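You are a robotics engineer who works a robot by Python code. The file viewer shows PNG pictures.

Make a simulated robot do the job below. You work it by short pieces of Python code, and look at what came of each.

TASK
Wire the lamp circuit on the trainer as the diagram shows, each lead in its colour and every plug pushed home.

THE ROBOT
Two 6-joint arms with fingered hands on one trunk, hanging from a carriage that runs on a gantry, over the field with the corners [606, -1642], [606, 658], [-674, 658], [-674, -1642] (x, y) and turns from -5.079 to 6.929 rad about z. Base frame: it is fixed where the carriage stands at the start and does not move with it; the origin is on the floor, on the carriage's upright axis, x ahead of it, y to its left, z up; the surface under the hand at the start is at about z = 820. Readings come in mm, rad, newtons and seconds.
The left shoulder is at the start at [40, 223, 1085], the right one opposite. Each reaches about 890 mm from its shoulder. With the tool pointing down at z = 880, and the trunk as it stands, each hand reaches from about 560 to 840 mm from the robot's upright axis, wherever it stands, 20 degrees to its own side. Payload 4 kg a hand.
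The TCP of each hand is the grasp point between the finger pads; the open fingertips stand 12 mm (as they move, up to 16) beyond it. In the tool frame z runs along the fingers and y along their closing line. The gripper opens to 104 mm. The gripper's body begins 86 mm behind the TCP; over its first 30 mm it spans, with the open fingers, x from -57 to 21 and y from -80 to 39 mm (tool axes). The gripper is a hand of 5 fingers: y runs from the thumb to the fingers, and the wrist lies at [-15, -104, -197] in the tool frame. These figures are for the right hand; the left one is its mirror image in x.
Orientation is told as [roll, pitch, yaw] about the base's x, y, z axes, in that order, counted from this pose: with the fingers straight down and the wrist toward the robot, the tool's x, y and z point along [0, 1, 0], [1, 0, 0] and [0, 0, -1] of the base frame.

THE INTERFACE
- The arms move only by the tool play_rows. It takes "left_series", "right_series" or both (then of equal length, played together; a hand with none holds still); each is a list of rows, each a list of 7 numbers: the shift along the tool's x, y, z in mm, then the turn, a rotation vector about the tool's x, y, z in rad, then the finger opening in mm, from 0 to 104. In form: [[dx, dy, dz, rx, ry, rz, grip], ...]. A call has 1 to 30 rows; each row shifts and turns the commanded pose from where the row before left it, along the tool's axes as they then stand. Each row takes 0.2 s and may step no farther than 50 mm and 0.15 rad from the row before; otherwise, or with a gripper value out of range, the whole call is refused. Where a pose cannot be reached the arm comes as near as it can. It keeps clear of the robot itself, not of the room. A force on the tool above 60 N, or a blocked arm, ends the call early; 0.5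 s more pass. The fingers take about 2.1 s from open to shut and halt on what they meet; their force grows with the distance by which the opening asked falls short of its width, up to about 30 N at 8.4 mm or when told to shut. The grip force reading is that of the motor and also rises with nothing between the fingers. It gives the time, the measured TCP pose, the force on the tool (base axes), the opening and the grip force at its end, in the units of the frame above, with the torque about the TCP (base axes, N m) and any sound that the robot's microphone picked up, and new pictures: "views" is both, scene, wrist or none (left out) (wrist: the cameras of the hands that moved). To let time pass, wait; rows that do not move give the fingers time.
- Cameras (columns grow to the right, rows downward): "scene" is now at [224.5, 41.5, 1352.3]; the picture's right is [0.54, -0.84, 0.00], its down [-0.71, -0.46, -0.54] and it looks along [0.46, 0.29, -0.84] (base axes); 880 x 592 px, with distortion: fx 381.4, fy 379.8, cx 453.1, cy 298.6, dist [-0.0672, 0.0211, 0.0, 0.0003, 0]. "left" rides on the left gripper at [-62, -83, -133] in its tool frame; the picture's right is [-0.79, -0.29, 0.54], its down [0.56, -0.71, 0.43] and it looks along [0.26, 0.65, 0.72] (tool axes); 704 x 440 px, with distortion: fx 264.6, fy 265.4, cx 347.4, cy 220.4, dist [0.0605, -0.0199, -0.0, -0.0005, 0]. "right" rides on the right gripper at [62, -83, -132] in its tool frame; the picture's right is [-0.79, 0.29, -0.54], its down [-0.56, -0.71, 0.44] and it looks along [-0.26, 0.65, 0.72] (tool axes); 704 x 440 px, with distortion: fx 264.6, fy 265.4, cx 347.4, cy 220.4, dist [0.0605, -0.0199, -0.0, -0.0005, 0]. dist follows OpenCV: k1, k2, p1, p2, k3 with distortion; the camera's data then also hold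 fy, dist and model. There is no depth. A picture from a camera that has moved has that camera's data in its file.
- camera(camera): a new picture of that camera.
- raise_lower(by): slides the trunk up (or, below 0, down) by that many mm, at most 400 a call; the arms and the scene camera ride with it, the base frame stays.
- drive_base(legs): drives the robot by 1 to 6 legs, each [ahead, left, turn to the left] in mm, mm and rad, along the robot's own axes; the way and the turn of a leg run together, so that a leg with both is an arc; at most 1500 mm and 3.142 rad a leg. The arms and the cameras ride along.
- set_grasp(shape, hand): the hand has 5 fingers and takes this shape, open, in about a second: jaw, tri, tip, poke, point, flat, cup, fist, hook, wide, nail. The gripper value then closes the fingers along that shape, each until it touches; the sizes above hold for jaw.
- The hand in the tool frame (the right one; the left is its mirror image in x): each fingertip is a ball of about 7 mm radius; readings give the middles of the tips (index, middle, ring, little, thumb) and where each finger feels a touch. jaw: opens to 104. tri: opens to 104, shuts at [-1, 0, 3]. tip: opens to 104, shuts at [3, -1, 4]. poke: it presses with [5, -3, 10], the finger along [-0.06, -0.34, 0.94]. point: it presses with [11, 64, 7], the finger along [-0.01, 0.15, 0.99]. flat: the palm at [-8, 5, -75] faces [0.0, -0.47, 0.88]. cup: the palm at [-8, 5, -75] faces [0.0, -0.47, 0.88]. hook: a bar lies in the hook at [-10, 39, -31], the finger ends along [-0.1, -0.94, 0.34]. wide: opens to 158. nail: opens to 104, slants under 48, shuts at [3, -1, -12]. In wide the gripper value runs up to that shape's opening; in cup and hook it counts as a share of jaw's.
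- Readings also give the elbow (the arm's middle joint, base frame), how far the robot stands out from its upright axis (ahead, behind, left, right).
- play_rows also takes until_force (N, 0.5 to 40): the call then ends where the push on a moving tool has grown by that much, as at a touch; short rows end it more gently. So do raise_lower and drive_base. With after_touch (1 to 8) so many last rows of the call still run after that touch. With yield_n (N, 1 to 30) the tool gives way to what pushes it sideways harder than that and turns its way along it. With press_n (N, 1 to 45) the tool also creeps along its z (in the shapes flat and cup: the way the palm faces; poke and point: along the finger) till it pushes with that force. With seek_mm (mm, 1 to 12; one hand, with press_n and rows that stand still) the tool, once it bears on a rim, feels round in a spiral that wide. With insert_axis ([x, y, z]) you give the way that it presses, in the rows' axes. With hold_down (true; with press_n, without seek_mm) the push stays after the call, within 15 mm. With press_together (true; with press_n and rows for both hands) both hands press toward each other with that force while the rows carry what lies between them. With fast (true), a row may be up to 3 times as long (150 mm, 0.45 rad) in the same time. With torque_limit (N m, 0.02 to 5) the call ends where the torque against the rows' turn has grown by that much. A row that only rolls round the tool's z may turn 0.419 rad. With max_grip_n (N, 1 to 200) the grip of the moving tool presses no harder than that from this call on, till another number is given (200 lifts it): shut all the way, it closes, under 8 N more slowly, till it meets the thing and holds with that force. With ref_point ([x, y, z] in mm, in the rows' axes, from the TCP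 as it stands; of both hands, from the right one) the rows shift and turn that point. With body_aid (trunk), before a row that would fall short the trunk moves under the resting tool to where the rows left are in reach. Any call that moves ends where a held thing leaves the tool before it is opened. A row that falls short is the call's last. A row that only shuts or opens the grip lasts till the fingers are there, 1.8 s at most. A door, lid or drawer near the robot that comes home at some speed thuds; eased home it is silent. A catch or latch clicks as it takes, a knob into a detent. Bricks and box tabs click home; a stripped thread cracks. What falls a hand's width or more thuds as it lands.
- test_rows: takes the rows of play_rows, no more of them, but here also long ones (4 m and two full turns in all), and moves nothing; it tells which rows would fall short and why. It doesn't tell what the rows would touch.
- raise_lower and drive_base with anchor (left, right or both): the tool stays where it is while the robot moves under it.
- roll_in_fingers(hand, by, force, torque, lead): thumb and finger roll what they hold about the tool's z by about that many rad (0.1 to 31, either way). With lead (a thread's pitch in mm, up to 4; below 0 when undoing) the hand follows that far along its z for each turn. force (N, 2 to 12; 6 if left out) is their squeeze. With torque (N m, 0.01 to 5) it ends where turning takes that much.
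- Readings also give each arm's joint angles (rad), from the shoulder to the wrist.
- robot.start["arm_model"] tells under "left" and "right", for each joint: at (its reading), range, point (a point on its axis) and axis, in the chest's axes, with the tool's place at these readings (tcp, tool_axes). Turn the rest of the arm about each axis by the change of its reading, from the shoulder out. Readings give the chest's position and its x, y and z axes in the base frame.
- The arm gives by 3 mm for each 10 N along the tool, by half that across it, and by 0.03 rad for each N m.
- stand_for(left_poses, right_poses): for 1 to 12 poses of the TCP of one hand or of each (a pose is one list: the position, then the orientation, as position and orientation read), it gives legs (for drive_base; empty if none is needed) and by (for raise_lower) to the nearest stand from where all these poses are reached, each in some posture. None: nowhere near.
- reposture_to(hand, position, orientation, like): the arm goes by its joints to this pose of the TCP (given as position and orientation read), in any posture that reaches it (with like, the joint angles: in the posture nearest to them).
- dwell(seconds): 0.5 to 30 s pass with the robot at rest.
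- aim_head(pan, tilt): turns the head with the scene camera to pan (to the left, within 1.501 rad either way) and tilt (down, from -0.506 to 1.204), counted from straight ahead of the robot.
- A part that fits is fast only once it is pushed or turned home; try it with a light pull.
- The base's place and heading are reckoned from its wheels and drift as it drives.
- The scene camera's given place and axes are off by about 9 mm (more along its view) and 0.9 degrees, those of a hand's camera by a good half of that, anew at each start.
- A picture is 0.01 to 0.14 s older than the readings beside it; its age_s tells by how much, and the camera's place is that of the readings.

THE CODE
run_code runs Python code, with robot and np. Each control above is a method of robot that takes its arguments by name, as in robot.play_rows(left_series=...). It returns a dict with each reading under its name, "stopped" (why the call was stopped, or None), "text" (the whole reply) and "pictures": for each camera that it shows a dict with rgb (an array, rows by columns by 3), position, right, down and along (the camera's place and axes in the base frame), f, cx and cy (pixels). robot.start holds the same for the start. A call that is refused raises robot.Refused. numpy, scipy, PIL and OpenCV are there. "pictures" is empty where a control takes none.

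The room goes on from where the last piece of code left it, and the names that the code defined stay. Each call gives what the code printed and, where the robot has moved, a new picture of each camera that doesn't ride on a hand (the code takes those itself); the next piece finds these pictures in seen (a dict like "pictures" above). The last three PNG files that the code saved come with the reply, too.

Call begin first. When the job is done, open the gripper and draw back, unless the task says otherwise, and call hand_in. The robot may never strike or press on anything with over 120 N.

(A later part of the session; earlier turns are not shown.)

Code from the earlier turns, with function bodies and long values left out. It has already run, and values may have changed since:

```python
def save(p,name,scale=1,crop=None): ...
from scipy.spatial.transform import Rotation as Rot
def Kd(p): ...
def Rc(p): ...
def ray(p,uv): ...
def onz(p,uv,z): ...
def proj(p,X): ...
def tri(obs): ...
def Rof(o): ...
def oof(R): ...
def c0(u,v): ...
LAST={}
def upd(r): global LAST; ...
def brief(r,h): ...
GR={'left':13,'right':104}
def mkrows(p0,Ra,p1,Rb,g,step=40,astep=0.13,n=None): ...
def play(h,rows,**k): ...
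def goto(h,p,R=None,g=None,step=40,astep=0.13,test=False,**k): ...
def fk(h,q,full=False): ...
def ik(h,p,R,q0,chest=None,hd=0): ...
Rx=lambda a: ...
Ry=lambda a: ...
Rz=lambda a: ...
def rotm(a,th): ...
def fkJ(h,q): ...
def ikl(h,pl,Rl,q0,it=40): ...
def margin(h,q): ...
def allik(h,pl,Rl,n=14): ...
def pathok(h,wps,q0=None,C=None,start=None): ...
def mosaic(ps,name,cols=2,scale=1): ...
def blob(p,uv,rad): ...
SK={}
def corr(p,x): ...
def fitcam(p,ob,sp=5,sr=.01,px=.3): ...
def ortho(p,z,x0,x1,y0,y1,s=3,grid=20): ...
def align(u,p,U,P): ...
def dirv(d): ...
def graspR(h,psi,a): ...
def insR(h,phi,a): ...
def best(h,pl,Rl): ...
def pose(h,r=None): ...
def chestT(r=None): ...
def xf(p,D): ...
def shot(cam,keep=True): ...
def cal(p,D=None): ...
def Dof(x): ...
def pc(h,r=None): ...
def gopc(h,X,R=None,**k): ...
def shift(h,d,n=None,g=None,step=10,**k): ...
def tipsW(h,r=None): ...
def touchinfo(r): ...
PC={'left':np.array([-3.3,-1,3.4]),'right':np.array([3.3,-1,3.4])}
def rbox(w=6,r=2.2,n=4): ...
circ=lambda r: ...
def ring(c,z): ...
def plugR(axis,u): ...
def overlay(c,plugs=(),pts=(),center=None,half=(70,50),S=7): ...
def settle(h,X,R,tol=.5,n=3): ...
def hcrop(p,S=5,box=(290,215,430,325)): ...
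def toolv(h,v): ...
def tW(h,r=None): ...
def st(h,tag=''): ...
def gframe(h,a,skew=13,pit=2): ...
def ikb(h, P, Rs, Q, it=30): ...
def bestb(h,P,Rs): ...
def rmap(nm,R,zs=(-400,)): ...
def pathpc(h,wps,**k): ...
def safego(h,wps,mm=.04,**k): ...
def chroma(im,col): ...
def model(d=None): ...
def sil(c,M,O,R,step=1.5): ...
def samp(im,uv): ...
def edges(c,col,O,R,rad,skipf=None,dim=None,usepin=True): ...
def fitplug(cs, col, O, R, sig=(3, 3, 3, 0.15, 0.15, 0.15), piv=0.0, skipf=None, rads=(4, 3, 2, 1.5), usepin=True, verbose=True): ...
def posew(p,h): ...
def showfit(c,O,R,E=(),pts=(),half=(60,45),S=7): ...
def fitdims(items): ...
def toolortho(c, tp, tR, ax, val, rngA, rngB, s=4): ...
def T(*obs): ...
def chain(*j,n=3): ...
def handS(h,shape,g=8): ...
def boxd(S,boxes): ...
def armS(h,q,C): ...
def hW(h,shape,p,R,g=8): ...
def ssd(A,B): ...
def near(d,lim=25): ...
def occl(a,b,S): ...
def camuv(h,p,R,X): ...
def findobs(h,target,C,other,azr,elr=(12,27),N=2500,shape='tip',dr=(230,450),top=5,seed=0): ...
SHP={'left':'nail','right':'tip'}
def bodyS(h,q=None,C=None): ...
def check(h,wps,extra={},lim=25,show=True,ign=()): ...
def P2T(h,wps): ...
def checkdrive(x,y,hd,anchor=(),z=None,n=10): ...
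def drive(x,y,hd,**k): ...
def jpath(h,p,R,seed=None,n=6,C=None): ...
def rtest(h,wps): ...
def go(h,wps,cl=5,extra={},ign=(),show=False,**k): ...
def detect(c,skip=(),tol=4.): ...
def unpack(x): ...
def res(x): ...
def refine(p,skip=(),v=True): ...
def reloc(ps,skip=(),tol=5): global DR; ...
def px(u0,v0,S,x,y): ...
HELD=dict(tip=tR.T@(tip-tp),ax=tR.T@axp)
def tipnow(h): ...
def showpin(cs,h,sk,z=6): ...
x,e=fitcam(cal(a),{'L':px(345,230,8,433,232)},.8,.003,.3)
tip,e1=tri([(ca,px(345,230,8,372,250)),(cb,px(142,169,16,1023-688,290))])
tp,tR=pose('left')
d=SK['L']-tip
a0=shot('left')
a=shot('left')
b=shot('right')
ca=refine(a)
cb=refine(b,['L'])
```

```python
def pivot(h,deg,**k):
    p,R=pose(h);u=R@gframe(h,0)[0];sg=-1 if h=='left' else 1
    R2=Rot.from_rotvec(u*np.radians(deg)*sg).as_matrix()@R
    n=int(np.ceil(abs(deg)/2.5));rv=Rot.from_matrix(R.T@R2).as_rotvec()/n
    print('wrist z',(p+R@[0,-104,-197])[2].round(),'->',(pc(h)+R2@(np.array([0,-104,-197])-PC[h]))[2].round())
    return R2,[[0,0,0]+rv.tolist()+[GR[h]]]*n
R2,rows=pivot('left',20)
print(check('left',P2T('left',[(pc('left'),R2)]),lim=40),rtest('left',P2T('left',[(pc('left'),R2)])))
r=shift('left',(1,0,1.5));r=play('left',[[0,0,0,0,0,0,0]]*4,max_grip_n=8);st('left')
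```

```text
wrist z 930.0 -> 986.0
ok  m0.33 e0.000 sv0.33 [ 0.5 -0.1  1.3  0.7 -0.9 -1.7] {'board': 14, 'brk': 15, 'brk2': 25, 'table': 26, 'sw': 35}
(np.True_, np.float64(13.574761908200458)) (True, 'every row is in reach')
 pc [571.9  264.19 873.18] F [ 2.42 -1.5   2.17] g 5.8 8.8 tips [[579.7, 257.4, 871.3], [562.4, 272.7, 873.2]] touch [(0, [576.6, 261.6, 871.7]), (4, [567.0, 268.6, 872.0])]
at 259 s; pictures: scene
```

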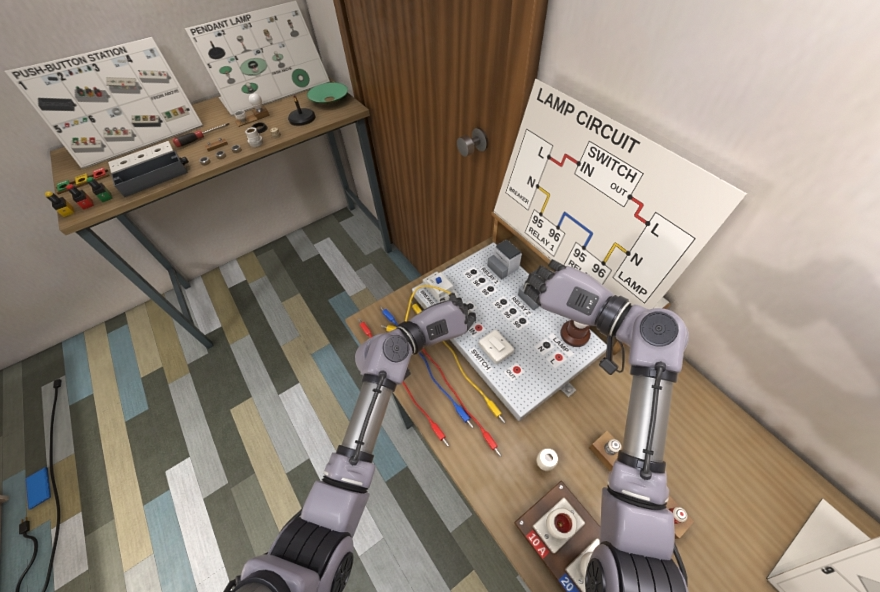

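```python
r=shift('left',(1.0,-.3,1));st('left')
a0=shot('left')
r=play('left',rows,ref_point=PC['left'].tolist());upd(robot.dwell(seconds=.5));st('left')
a=shot('left');b=shot('right')
mosaic([hcrop(a0,5,(280,205,420,315)),hcrop(a,5,(280,205,420,315)),hcrop(b,4,(100,110,275,247))],'a.png',2)
```

```text
pc [572.32 264.28 873.12] F [ 0.6 -2.1  2.4] g 6.0 8.5 tips [[578.8, 257.3, 872.1], [562.8, 272.8, 873.1]] touch [(0, [575.9, 261.4, 871.8]), (4, [566.8, 267.6, 872.5])]  
 pc [572.73 264.97 872.03] F [ 0.54 -0.67  0.41] g 5.7 3.8 tips [[579.7, 258.0, 870.2], [562.5, 273.7, 871.6]] touch [(0, [576.2, 262.2, 870.5]), (4, [568.0, 270.0, 872.3])]
at 262 s; pictures: scene, a.png
```

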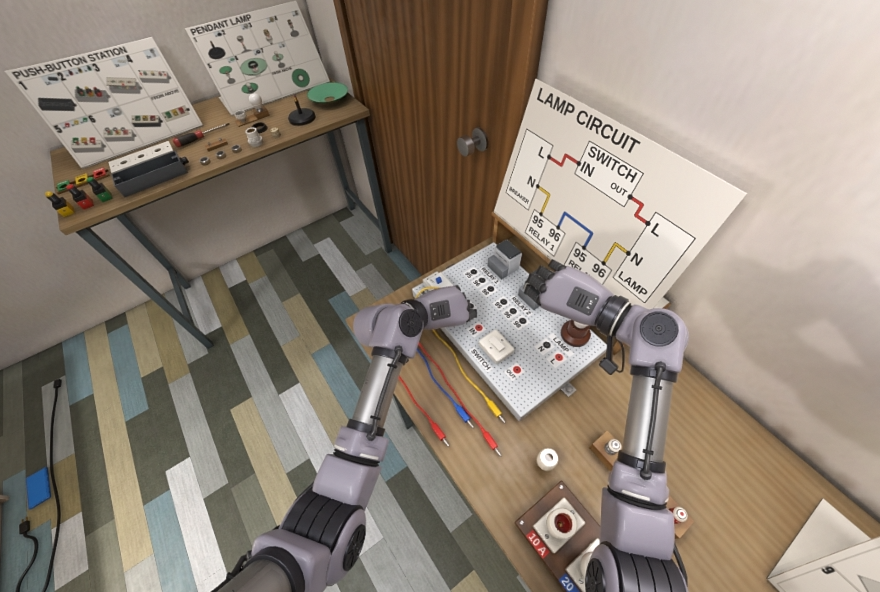

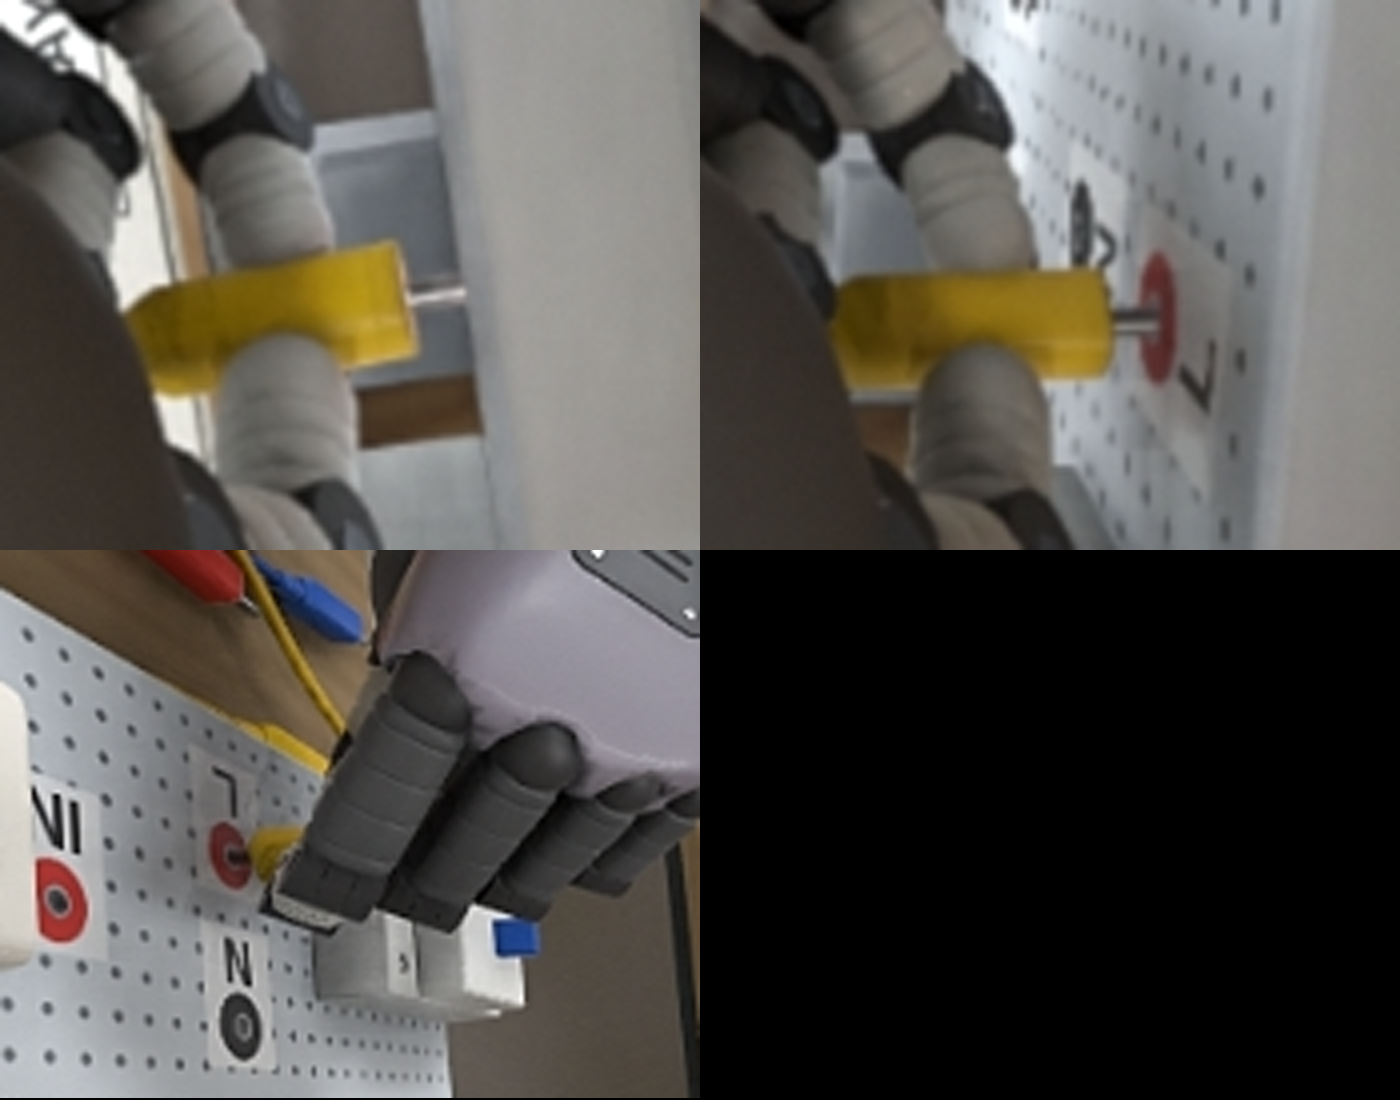

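```python
r=play('left',[[0,0,0,0,0,0,0]]*5,max_grip_n=30);st('left')
for i in range(9):
    r=shift('left',(0,0,-1.5),step=.75);snd=[l for l in r['text'].split('\n') if 'sound' in l or 'hear' in l or 'click' in l];r=upd(robot.dwell(seconds=.5));st('left');print('   ',snd)
    if abs(r['left_mean force'][2])>14:break
a=shot('left');b=shot('right')
mosaic([hcrop(a,5,(280,205,420,315)),hcrop(b,4,(100,110,275,247))],'a.png',2)
```

```text
pc [572.83 264.77 871.73] F [ 0.66 -0.23 -0.16] g 5.1 13.5 tips [[579.8, 257.8, 869.9], [565.3, 273.9, 873.2]] touch [(0, [578.6, 262.9, 868.8]), (4, [568.8, 270.4, 871.3])]  
 pc [573.05 263.7  872.39] F [ 0.02 -0.97  2.5 ] g 4.4 29.9 tips [[580.0, 256.7, 870.5], [565.5, 273.3, 874.0]] touch [(0, [579.2, 262.2, 869.2]), (4, [570.1, 270.3, 869.2])]  
    []
 pc [572.52 263.52 871.69] F [ 0.62 -2.29  4.08] g 3.7 30.1 tips [[579.5, 256.5, 869.9], [566.6, 272.1, 873.4]] touch [(0, [579.0, 261.7, 868.4]), (4, [569.4, 269.9, 870.8])]  
    []
 pc [572.72 263.62 871.49] F [-2.53 -3.59  7.54] g 4.1 30.1 tips [[579.7, 256.6, 869.7], [566.1, 273.9, 874.5]] touch [(0, [580.0, 262.1, 868.4]), (4, [569.2, 270.8, 870.5])]  
    []
 pc [572.61 263.62 871.46] F [-1.17 -3.37  8.31] g 4.1 30.1 tips [[579.6, 256.6, 869.6], [566.0, 273.9, 874.5]] touch [(0, [578.9, 262.6, 867.8]), (4, [570.0, 270.4, 870.3])]  
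    []
 pc [572.73 263.79 871.65] F [-1.25 -3.69  9.31] g 3.9 30.1 tips [[579.7, 256.8, 869.8], [565.3, 273.0, 874.8]] touch [(0, [579.2, 261.7, 868.0]), (4, [569.9, 270.4, 871.1])]  
    []
 pc [572.83 263.89 871.55] F [-1.99 -4.2  11.81] g 4.4 29.8 tips [[579.8, 256.9, 869.7], [565.4, 273.1, 874.7]] touch [(0, [579.7, 262.6, 867.6]), (4, [569.3, 271.1, 870.3])]  
    []
 pc [572.72 265.19 869.35] F [-2.56 -4.76 13.84] g 4.9 30.4 tips [[579.7, 258.2, 867.5], [565.3, 274.4, 872.5]] touch [(0, [578.8, 263.3, 865.2]), (4, [570.9, 272.0, 868.2])]  
    []
 pc [572.82 265.19 869.24] F [-3.62 -5.45 15.94] g 5.0 30.1 tips [[579.8, 258.2, 867.5], [565.4, 274.4, 872.3]] touch [(0, [579.5, 263.4, 865.0]), (4, [570.0, 271.5, 868.6])]  
    []
at 271 s; pictures: scene, a.png
```

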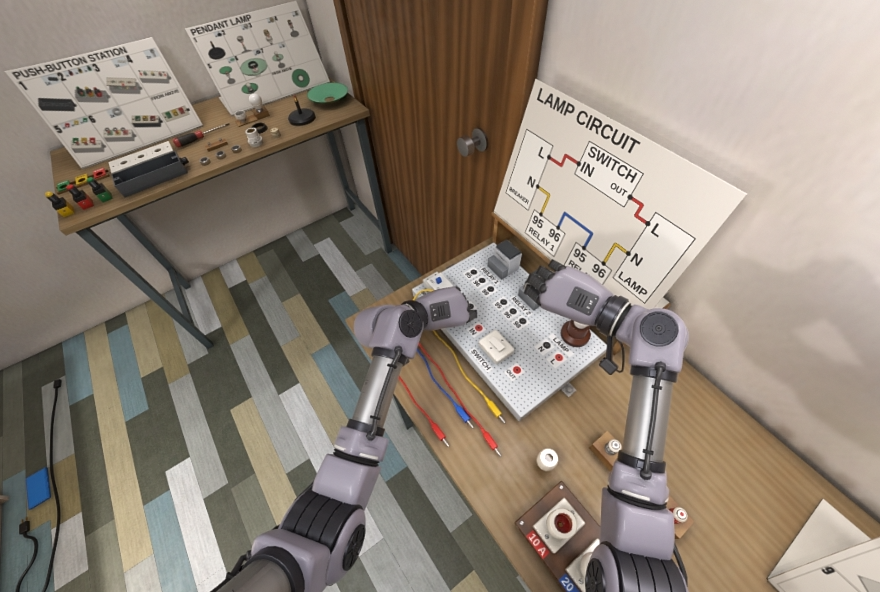

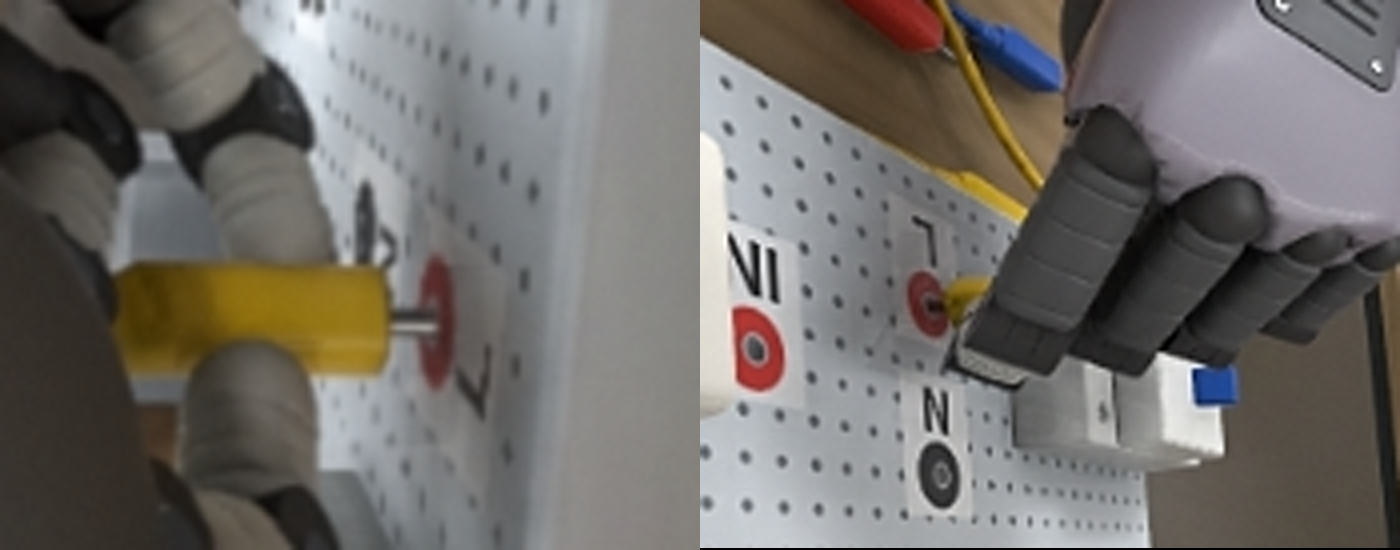

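```python
def meanF(h):
    r=upd(robot.dwell(seconds=.5));return np.array(r[h+'_mean force'])
def snd(r): return [l for l in r['text'].split('\n') if any(w in l for w in ('sound','hear','click','thud'))]
def pushloop(h,Fz,n=8,zmin=0,kl=.35,kz=.4,mx=1.5,verbose=True):
    F=meanF(h)
    for i in range(n):
        d=np.r_[np.clip(kl*F[:2],-1.5,1.5),-np.clip(kz*(Fz-F[2]),-mx,mx)]
        r=shift(h,d,n=2);s_=snd(r);F=meanF(h)
        if verbose:print(i,'pc',pc(h),'F',F,'g',LAST[h+'_grip_width'],LAST[h+'_finger_force'],tipsW(h)[[0,4],2],s_ or '',r['stopped'] or '')
        if pc(h)[2]<zmin or r['stopped']:break
    return F
pushloop('left',14,n=7,zmin=860)
a=shot('left');b=shot('right')
mosaic([hcrop(a,5,(280,205,420,315)),hcrop(b,4,(100,110,275,247))],'a.png',2)
```

```text
0 pc [572.62 264.89 869.23] F [-0.08 -2.35 12.12] g 4.8 30.6 [867.44 872.33]  
1 pc [572.51 262.76 869.59] F [-0.15 -0.18 12.95] g 4.6 29.3 [867.77 873.26]  
2 pc [572.51 262.66 869.49] F [-0.48 -0.57 13.04] g 4.6 29.9 [867.67 873.16]  
3 pc [572.51 262.68 867.51] F [ 0.13 -0.24 12.83] g 4.1 30.3 [866.96 872.38]  
4 pc [572.21 263.95 867.37] F [-0.75 -0.68 13.18] g 4.2 30.2 [866.84 872.22]  
5 pc [572.21 263.95 867.37] F [ 0.28 -0.42 13.41] g 4.2 30.1 [866.84 872.22]  
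6 pc [572.21 263.95 867.27] F [ 0.77 -0.51 12.83] g 4.2 29.8 [866.74 872.12]
at 279 s; pictures: scene, a.png
```

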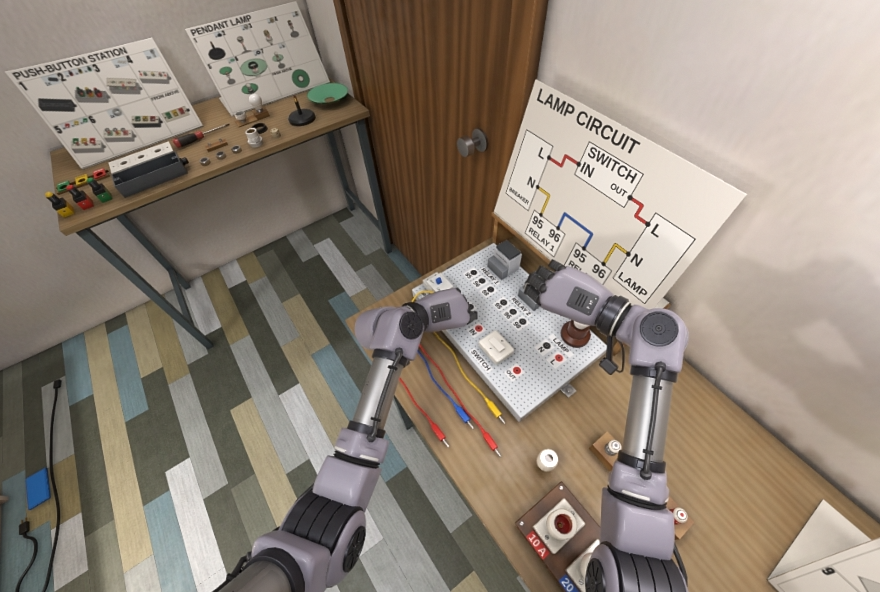

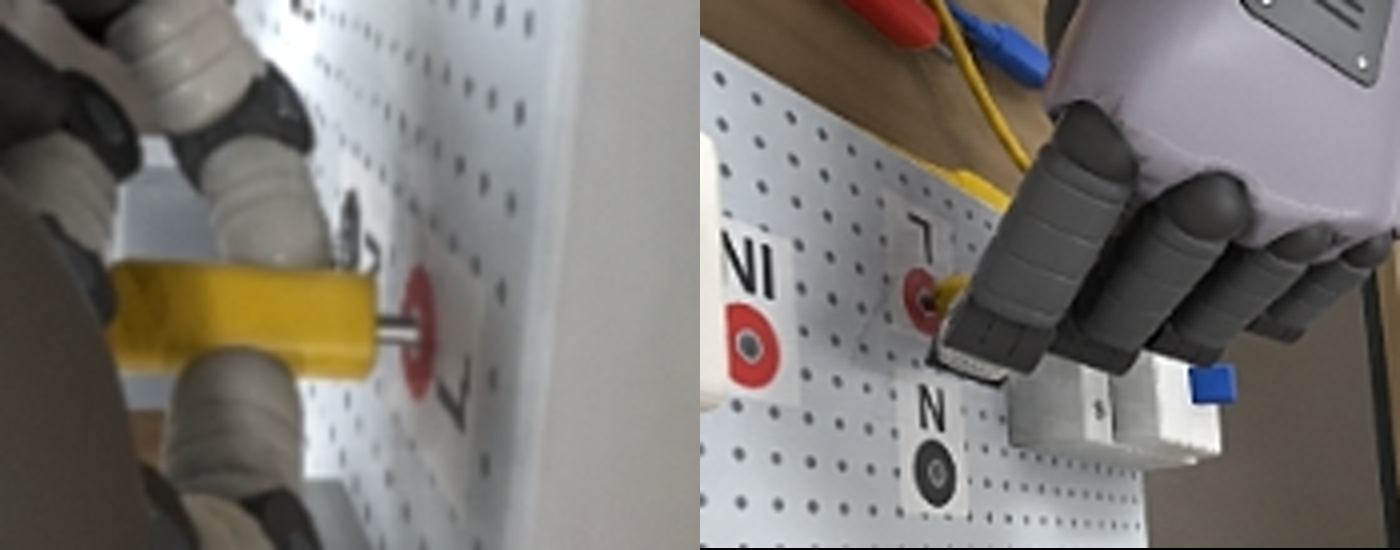

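```python
pushloop('left',0,n=4,mx=3,kz=.55)
r=play('left',[[0,0,0,0,0,0,26]]*4);st('left')
p,R=pose('left')
go('left',[(p+dirv(225)*25+[0,0,6],R),(p+dirv(225)*70+[0,0,60],R)],step=8,cl=3);st('left')
a=shot('left');b=shot('right')
save(a,'a.png',2);save(hcrop(b,6,(100,110,275,247)),'b.png')
```

```text
0 pc [572.12 263.88 867.52] F [1.52 1.63 7.82] g 4.2 30.0 [866.97 872.38]  
1 pc [571.81 263.81 867.74] F [2.07 1.71 3.15] g 3.6 30.6 [867.19 872.59]  
2 pc [571.83 263.81 867.77] F [1.48 1.37 2.2 ] g 3.6 30.1 [867.22 872.63]  
3 pc [573.83 263.31 868.27] F [1.55 2.3  0.67] g 3.5 29.8 [866.85 873.13]  
 pc [568.99 260.74 870.25] F [-5.11 -1.15  4.85] g 26.5 0.1 tips [[583.3, 246.6, 870.9], [554.6, 273.8, 868.5]] touch [(1, [572.9, 261.8, 891.4])]  
 pc [516.76 210.39 928.99] F [ 0.  -0.4 -0.6] g 26.6 0.0 tips [[531.1, 196.3, 929.5], [502.3, 223.4, 927.3]] touch None
at 289 s; pictures: scene, a.png, b.png
```

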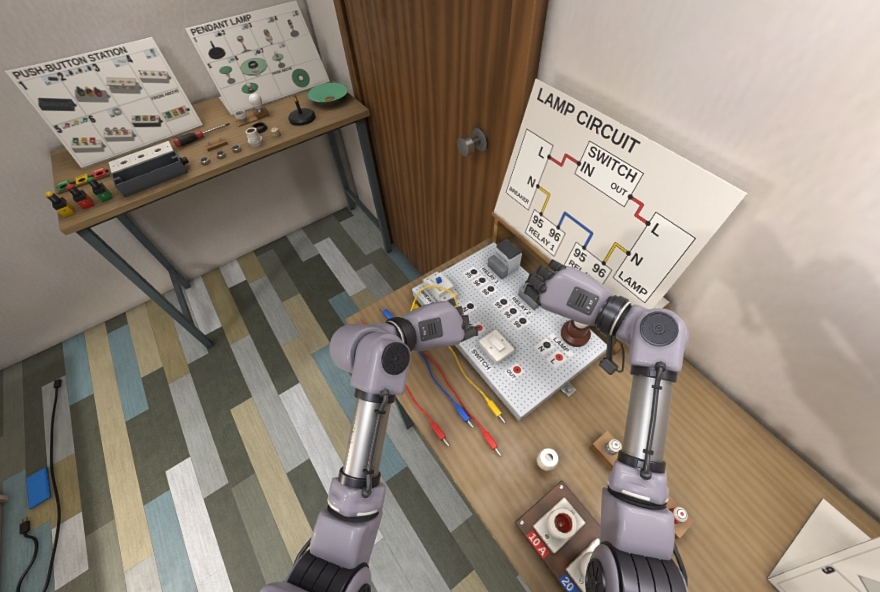

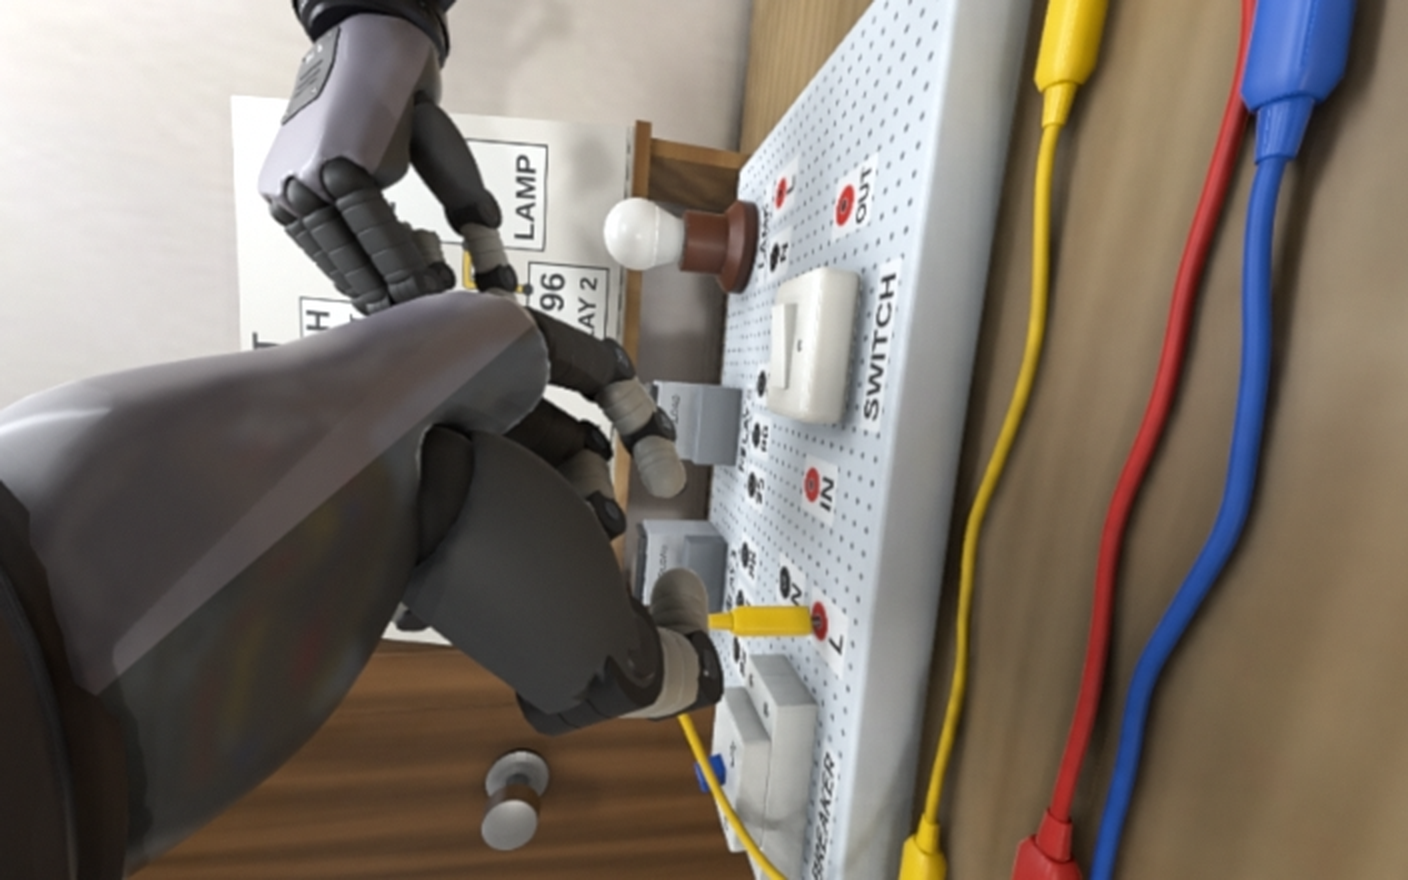

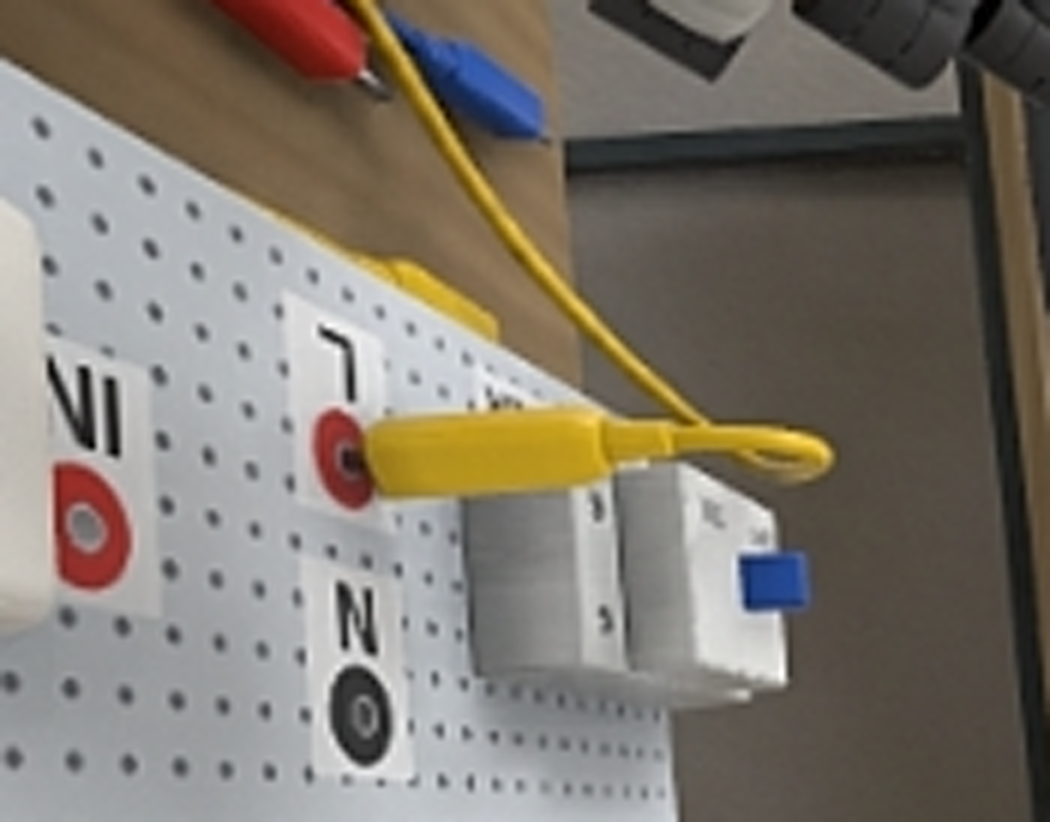

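```python
GF={'nail':(13,2),'tip':(18,.5),'tri':(0,0)}
PCS={'nail':np.array([-3.8,-1.3,-12.4]),'tip':np.array([-3.3,-1,3.4]),'tri':np.array([1.,-.5,3.5])}
def gframe(h,a):
    skew,pit=GF[SHP[h]]
    m=1 if h=='right' else -1;k=np.radians(skew);a=np.radians(a);t=np.radians(pit)
    u=np.array([m*np.sin(k)*np.cos(t),np.cos(k)*np.cos(t),np.sin(t)]);e=np.array([m*np.cos(k),-np.sin(k),0])
    z=np.array([0,0,1.])-u*u[2];z/=np.linalg.norm(z)
    return u,np.cos(a)*e+np.sin(a)*z
def shape(h,sh,g):
    upd(robot.set_grasp(shape=sh,hand=h));SHP[h]=sh;PC[h]=PCS[sh]*([1,1,1] if h=='left' else [-1,1,1])
    return play(h,[[0,0,0,0,0,0,g]]*3)
p,R=pose('left');go('left',[(p+[-20,-20,30],R)])
r=shape('left','tri',30);print(r['left_fingertips'])
R=insR('left',-45,62);X=SK['L']+[0,0,5.5+20]
go('left',P2T('left',[(X+dirv(225)*60+[0,0,40],R),(X+dirv(225)*25+[0,0,8],R)]),step=12,show=True);st('left')
a=shot('left');b=shot('right');ca=refine(a,['L']);cb=refine(b,['L'])
O,Rp,Es=fitplug([ca,cb],'y',SK['L']+[0,0,5.5],plugR((0,0,-1),dirv(-45)),sig=(.7,.7,3,.04,.04,.4),usepin=False,skipf=lambda X,k:X[2]<-33,rads=(3,2,1.5));print(O,Rp)
mosaic([showfit(c,O,Rp,E,[SK['L']],hf,S) for c,E,hf,S in [(ca,Es[0],(70,55),5),(cb,Es[1],(70,55),5)]],'a.png')
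```

```text
[[-6.2, 21.0, 3.8], [9.5, 21.6, 3.1], [25.7, -7.9, -55.4], [41.4, -9.5, -61.7], [-0.1, -21.6, 3.0]]
ok  m0.24 e0.000 sv0.46 [ 0.5 -0.1  1.6  0.5 -1.6 -1.5] {}
ok  m0.28 e0.000 sv0.53 [ 0.6 -0.1  1.4  0.5 -1.4 -1.6] {'board': 23}
 pc [555.23 249.98 883.98] F [-0.1 -0.3  0. ] g 31.1 0.1 tips [[566.2, 228.9, 880.4], [538.0, 265.5, 884.3]] touch None  
left 5 sockets; shift [1.64 0.78 0.55] [-2.   0.5  0.2] err 0.1
right 7 sockets; shift [-0.1   0.52  0.13] [-0.7 -1.3  0. ] err 0.11
fit d [-0.13 -0.61 -0.22] [-0.91 -0.49 12.04] sd [0.17 0.2  0.15] [0.98 0.57 2.89] n [45, 44] med 0.13
[571.3  266.57 856.02] [[ 0.54 -0.84 -0.02]
 [-0.84 -0.54 -0.  ]
 [-0.01  0.02 -1.  ]]
at 296 s; pictures: scene, a.png
```

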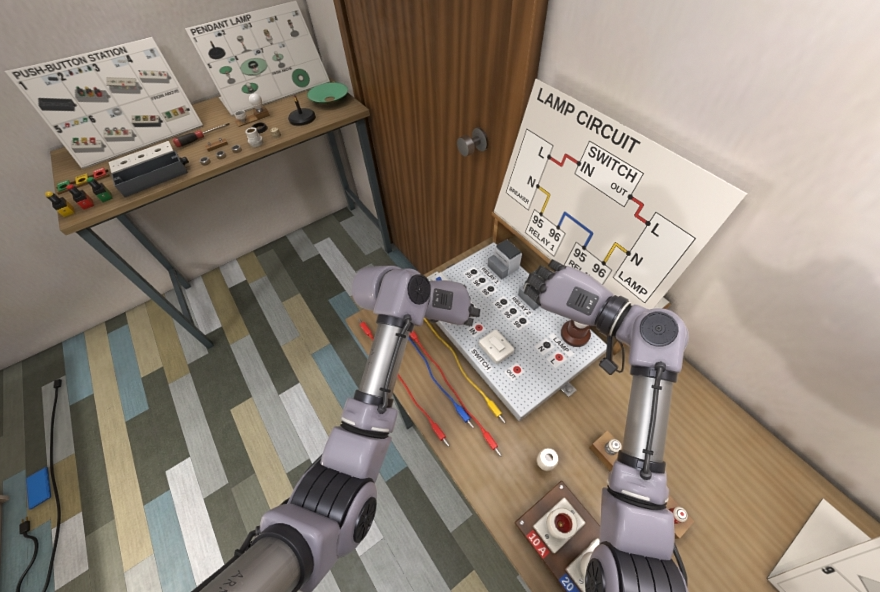

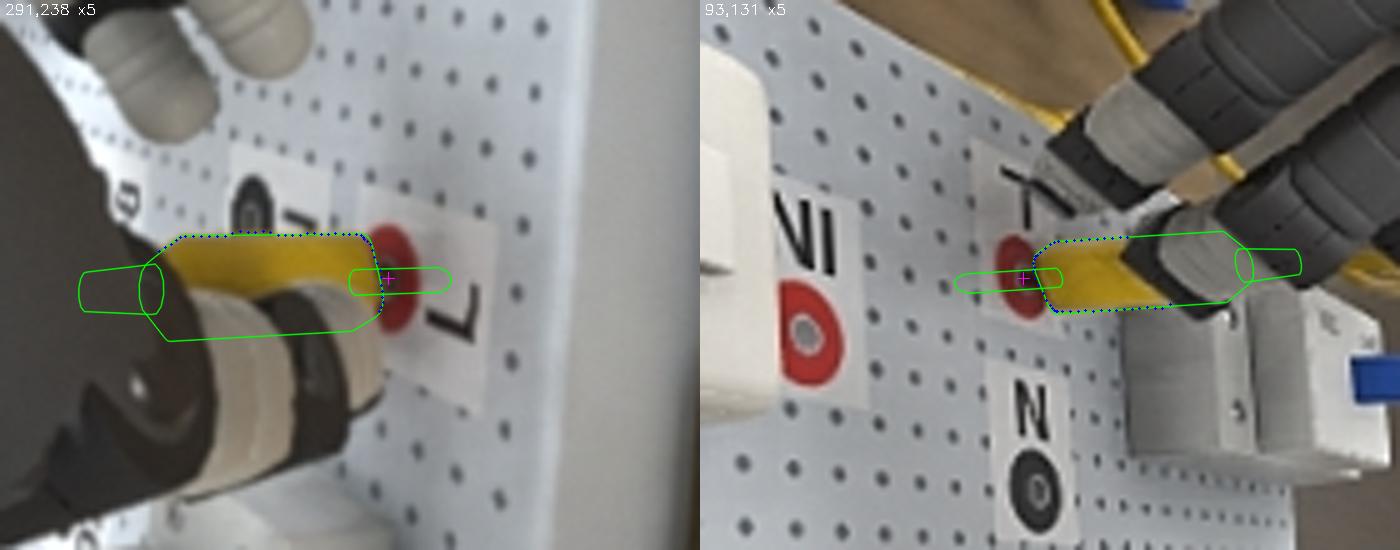

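```python
def bias(p,c,h,pt=None):
    c0_=cal(p);X=(pc(h) if pt is None else pt);return Rc(c)@(Rc(c0_).T@(X-c0_['position']))+c['position']-X
bs=bias(a,ca,'left');print(bs)
r=shift('left',X-bs-pc('left'),step=4);upd(robot.dwell(seconds=.5));st('left')
a=shot('left');ca=refine(a,['L']);bs=bias(a,ca,'left');print(bs,pc('left')+bs)
r=play('left',[[0,0,0,0,0,0,0]]*6,max_grip_n=12);upd(robot.dwell(seconds=.5));st('left');print(r['left_fingertips'])
a2=shot('left');b=shot('right')
mosaic([hcrop(a,5,(290,215,430,325)),hcrop(a2,5,(290,215,430,325)),hcrop(b,4,(100,110,275,247))],'a.png',2)
```

```text
[-0.5   0.92 -1.83]
 pc [571.83 264.29 877.69] F [ 0.26 -0.24 -0.16] g 31.1 0.0 tips [[582.8, 243.2, 874.1], [554.6, 279.9, 878.0]] touch None  
left 5 sockets; shift [-0.15  0.47 -0.44] [ 0.2  0.1 -1.2] err 0.06
[-0.33  0.47  0.24] [571.5  264.76 877.93]
 pc [571.22 262.89 877.28] F [-0.59 -0.66  0.6 ] g 5.7 12.0 tips [[572.1, 253.5, 873.7], [561.3, 270.8, 876.7]] touch [(0, [573.1, 258.6, 873.1]), (1, [578.6, 262.4, 882.3]), (4, [565.4, 267.6, 877.6])]  
[[-6.0, 6.8, 3.8], [10.1, 9.9, 3.7], [26.4, -5.2, -66.2], [42.7, -8.1, -70.2], [-0.6, -13.1, 3.4]]
at 301 s; pictures: scene, a.png
```

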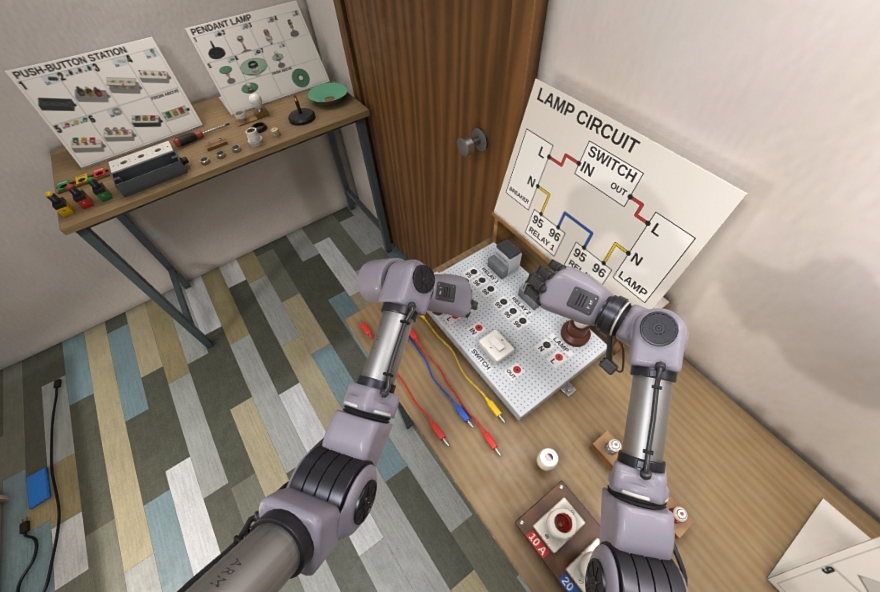

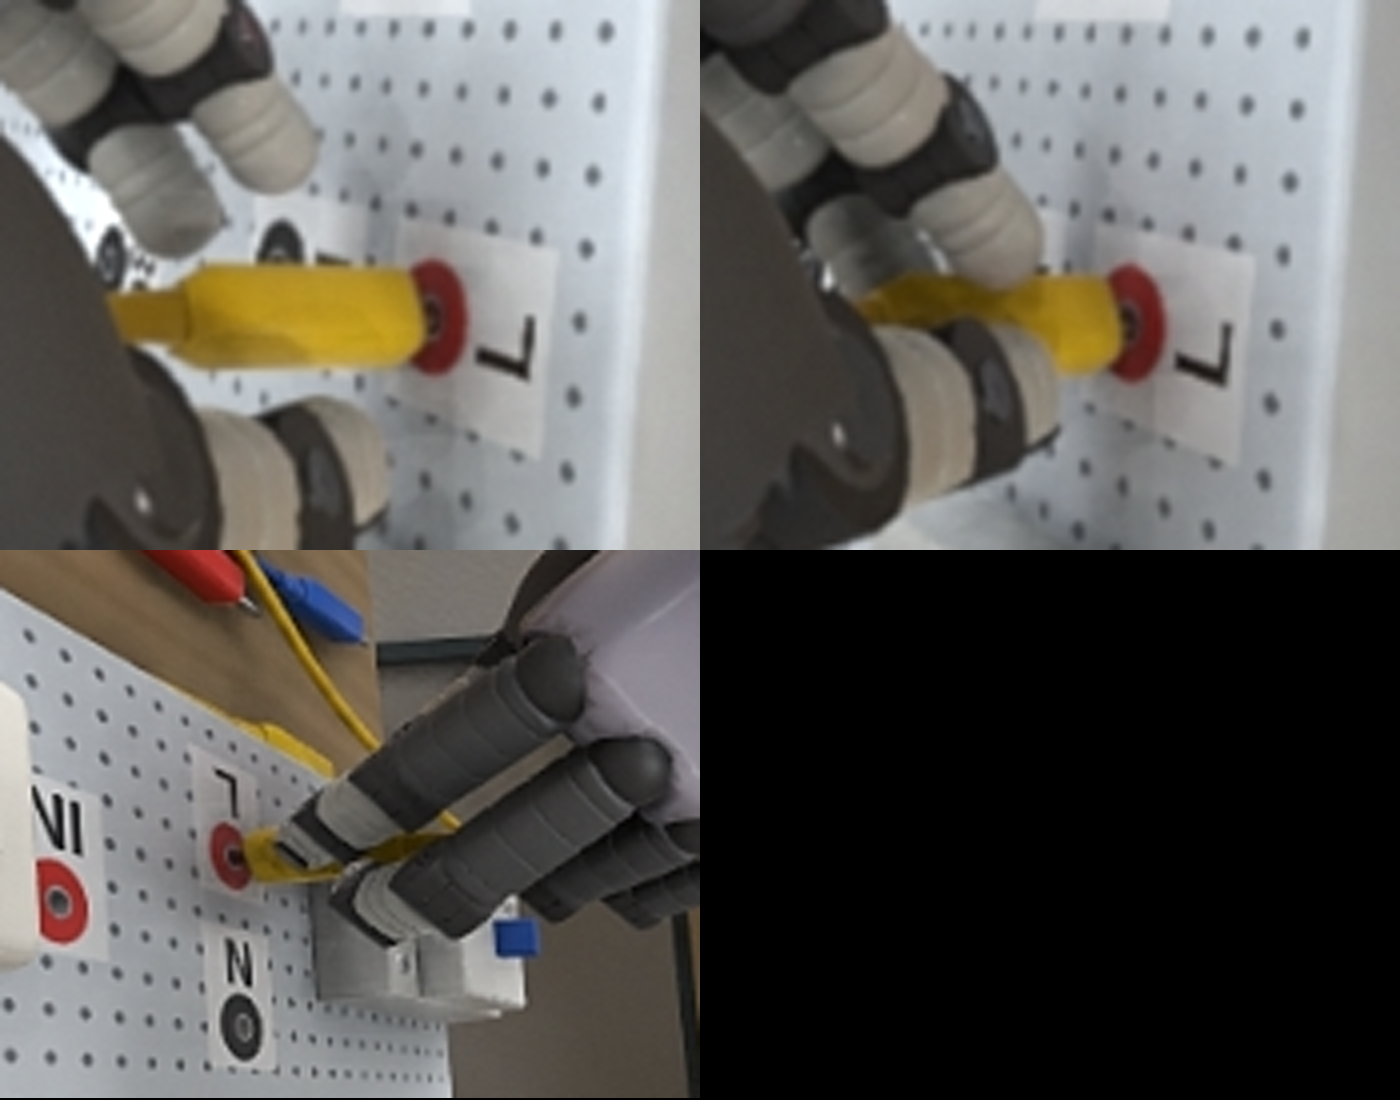

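```python
r=play('left',[[0,0,0,0,0,0,0]]*5,max_grip_n=30);st('left')
pushloop('left',10,n=4,zmin=868,mx=2)
a=shot('left')
pushloop('left',18,n=6,zmin=866,mx=2)
a2=shot('left');b=shot('right');st('left')
mosaic([hcrop(a,5,(290,215,430,325)),hcrop(a2,5,(290,215,430,325)),hcrop(b,8,(130,155,217,223))],'a.png',2)
```

```text
pc [570.82 262.69 877.28] F [-1.31 -1.25  0.8 ] g 3.0 30.2 tips [[571.5, 254.2, 873.3], [560.5, 269.2, 877.6]] touch [(0, [571.8, 257.3, 874.6]), (1, [580.2, 262.2, 881.2]), (4, [567.6, 268.3, 878.4])]  
0 pc [571.02 262.89 876.98] F [-2.78 -2.64  3.95] g 3.0 29.7 [872.9  877.27]  
1 pc [571.43 262.8  877.19] F [-1.4  -1.64  4.47] g 2.8 30.4 [874.61 878.08]  
2 pc [571.03 263.   876.79] F [-1.18 -1.74  6.63] g 2.6 30.0 [874.21 878.01]  
3 pc [569.14 263.4  875.6 ] F [-1.32 -1.2   8.14] g 2.7 30.1 [873.   876.81]  
0 pc [569.44 262.2  875.2 ] F [-1.02 -1.28 10.25] g 3.0 29.8 [872.59 876.41]  
1 pc [568.84 261.9  873.3 ] F [-1.2  -1.66 11.59] g 3.0 29.8 [870.69 874.51]  
2 pc [567.95 261.21 870.71] F [ 0.13  0.09 10.45] g 3.0 30.2 [868.08 871.91] ['heard: snap'] 
3 pc [569.64 261.51 869.  ] F [-1.04 -0.08 11.89] g 2.9 30.2 [866.39 870.21]  
4 pc [569.65 261.61 868.81] F [-0.63 -0.63 14.98] g 2.9 29.8 [866.19 869.99]  
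5 pc [569.75 261.71 868.61] F [-0.81 -0.71 16.84] g 2.9 30.1 [865.99 869.78]  
 pc [569.75 261.71 868.61] F [-0.81 -0.71 16.84] g 2.9 30.1 tips [[567.9, 254.1, 866.0], [561.0, 267.3, 869.8]] touch [(0, [569.5, 257.6, 865.5]), (1, [577.9, 261.3, 873.0]), (4, [566.0, 266.5, 870.2])]
at 315 s; pictures: scene, a.png
```

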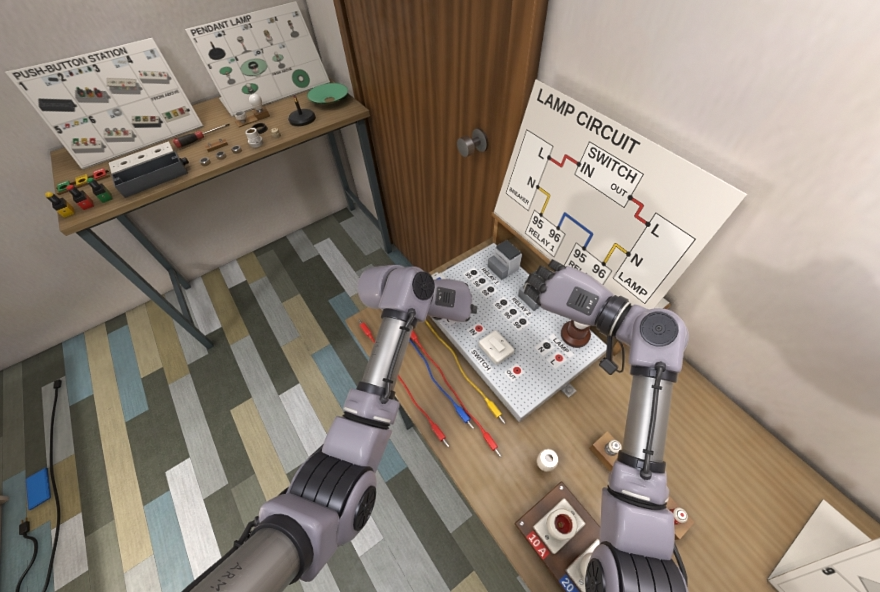

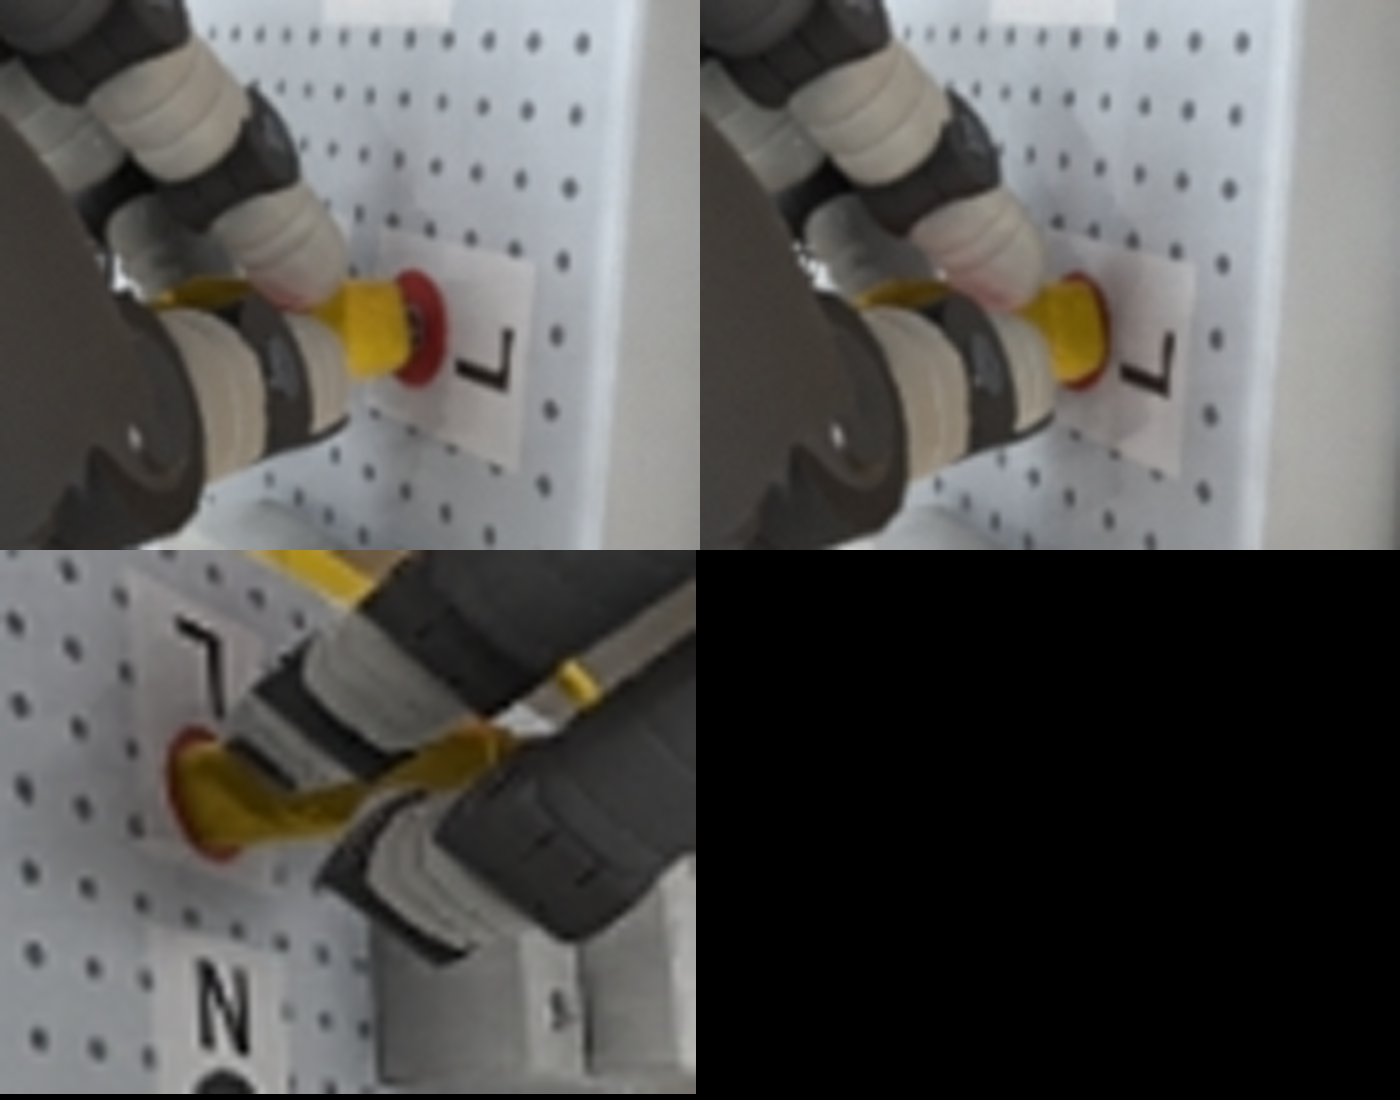

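```python
pushloop('left',0,n=4,mx=3,kz=.6,verbose=False);st('left')
z0=pc('left')[2]
for i in range(16):
    F=np.array(LAST.get('left_mean force',[0,0,0]))
    r=shift('left',np.r_[np.clip(.3*F[:2],-1,1),2.2],n=2);s_=snd(r);F=meanF('left');print(i,pc('left'),F,LAST['left_grip_width'],s_,r['stopped'] or '')
    if pc('left')[2]>z0+24 or F[2]<-24 or r['stopped']:break
a=shot('left');b=shot('right');st('left')
mosaic([hcrop(a,5,(290,215,430,325)),hcrop(b,8,(130,155,217,223))],'a.png',2)
```

```text
pc [569.22 261.59 869.38] F [1.25 1.34 1.59] g 3.4 30.1 tips [[568.3, 253.9, 867.3], [560.5, 267.2, 870.6]] touch [(0, [568.3, 259.6, 866.4]), (1, [576.9, 260.6, 874.4]), (4, [565.3, 266.8, 870.5])]  
0 [569.12 261.19 870.68] [0.19 1.32 0.21] 3.3 [] 
1 [568.82 261.19 871.18] [ 0.54  1.79 -1.61] 3.1 [] 
2 [568.32 261.98 874.97] [-0.03  0.47 -2.88] 3.1 [] 
3 [567.72 262.69 878.98] [-1.18 -0.88 -0.47] 2.7 [] 
4 [569.32 263.09 880.48] [-0.86 -0.34 -3.05] 2.7 [] 
5 [568.93 262.89 883.58] [-0.83 -1.05 -0.05] 2.7 ['heard: pop'] 
6 [570.02 261.79 884.98] [-1.16 -0.88 -0.14] 2.7 [] 
7 [567.22 261.29 888.68] [-0.57 -0.63  0.4 ] 2.6 [] 
8 [568.93 261.79 888.18] [ 0.02  0.28 -0.39] 2.9 [] 
9 [568.22 262.59 892.48] [-0.34 -0.35  0.04] 2.9 [] 
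10 [568.03 261.59 892.98] [-0.32 -0.23  0.01] 3.1 [] 
11 [569.83 261.09 895.88] [-0.46  0.06 -0.24] 3.1 [] 
 pc [569.83 261.09 895.88] F [-0.46  0.06 -0.24] g 3.1 29.5 tips [[568.2, 254.2, 892.4], [561.4, 267.8, 896.7]] touch [(0, [570.0, 257.7, 892.5]), (1, [577.7, 260.2, 900.5]), (4, [565.2, 265.9, 897.0])]
at 336 s; pictures: scene, a.png
```

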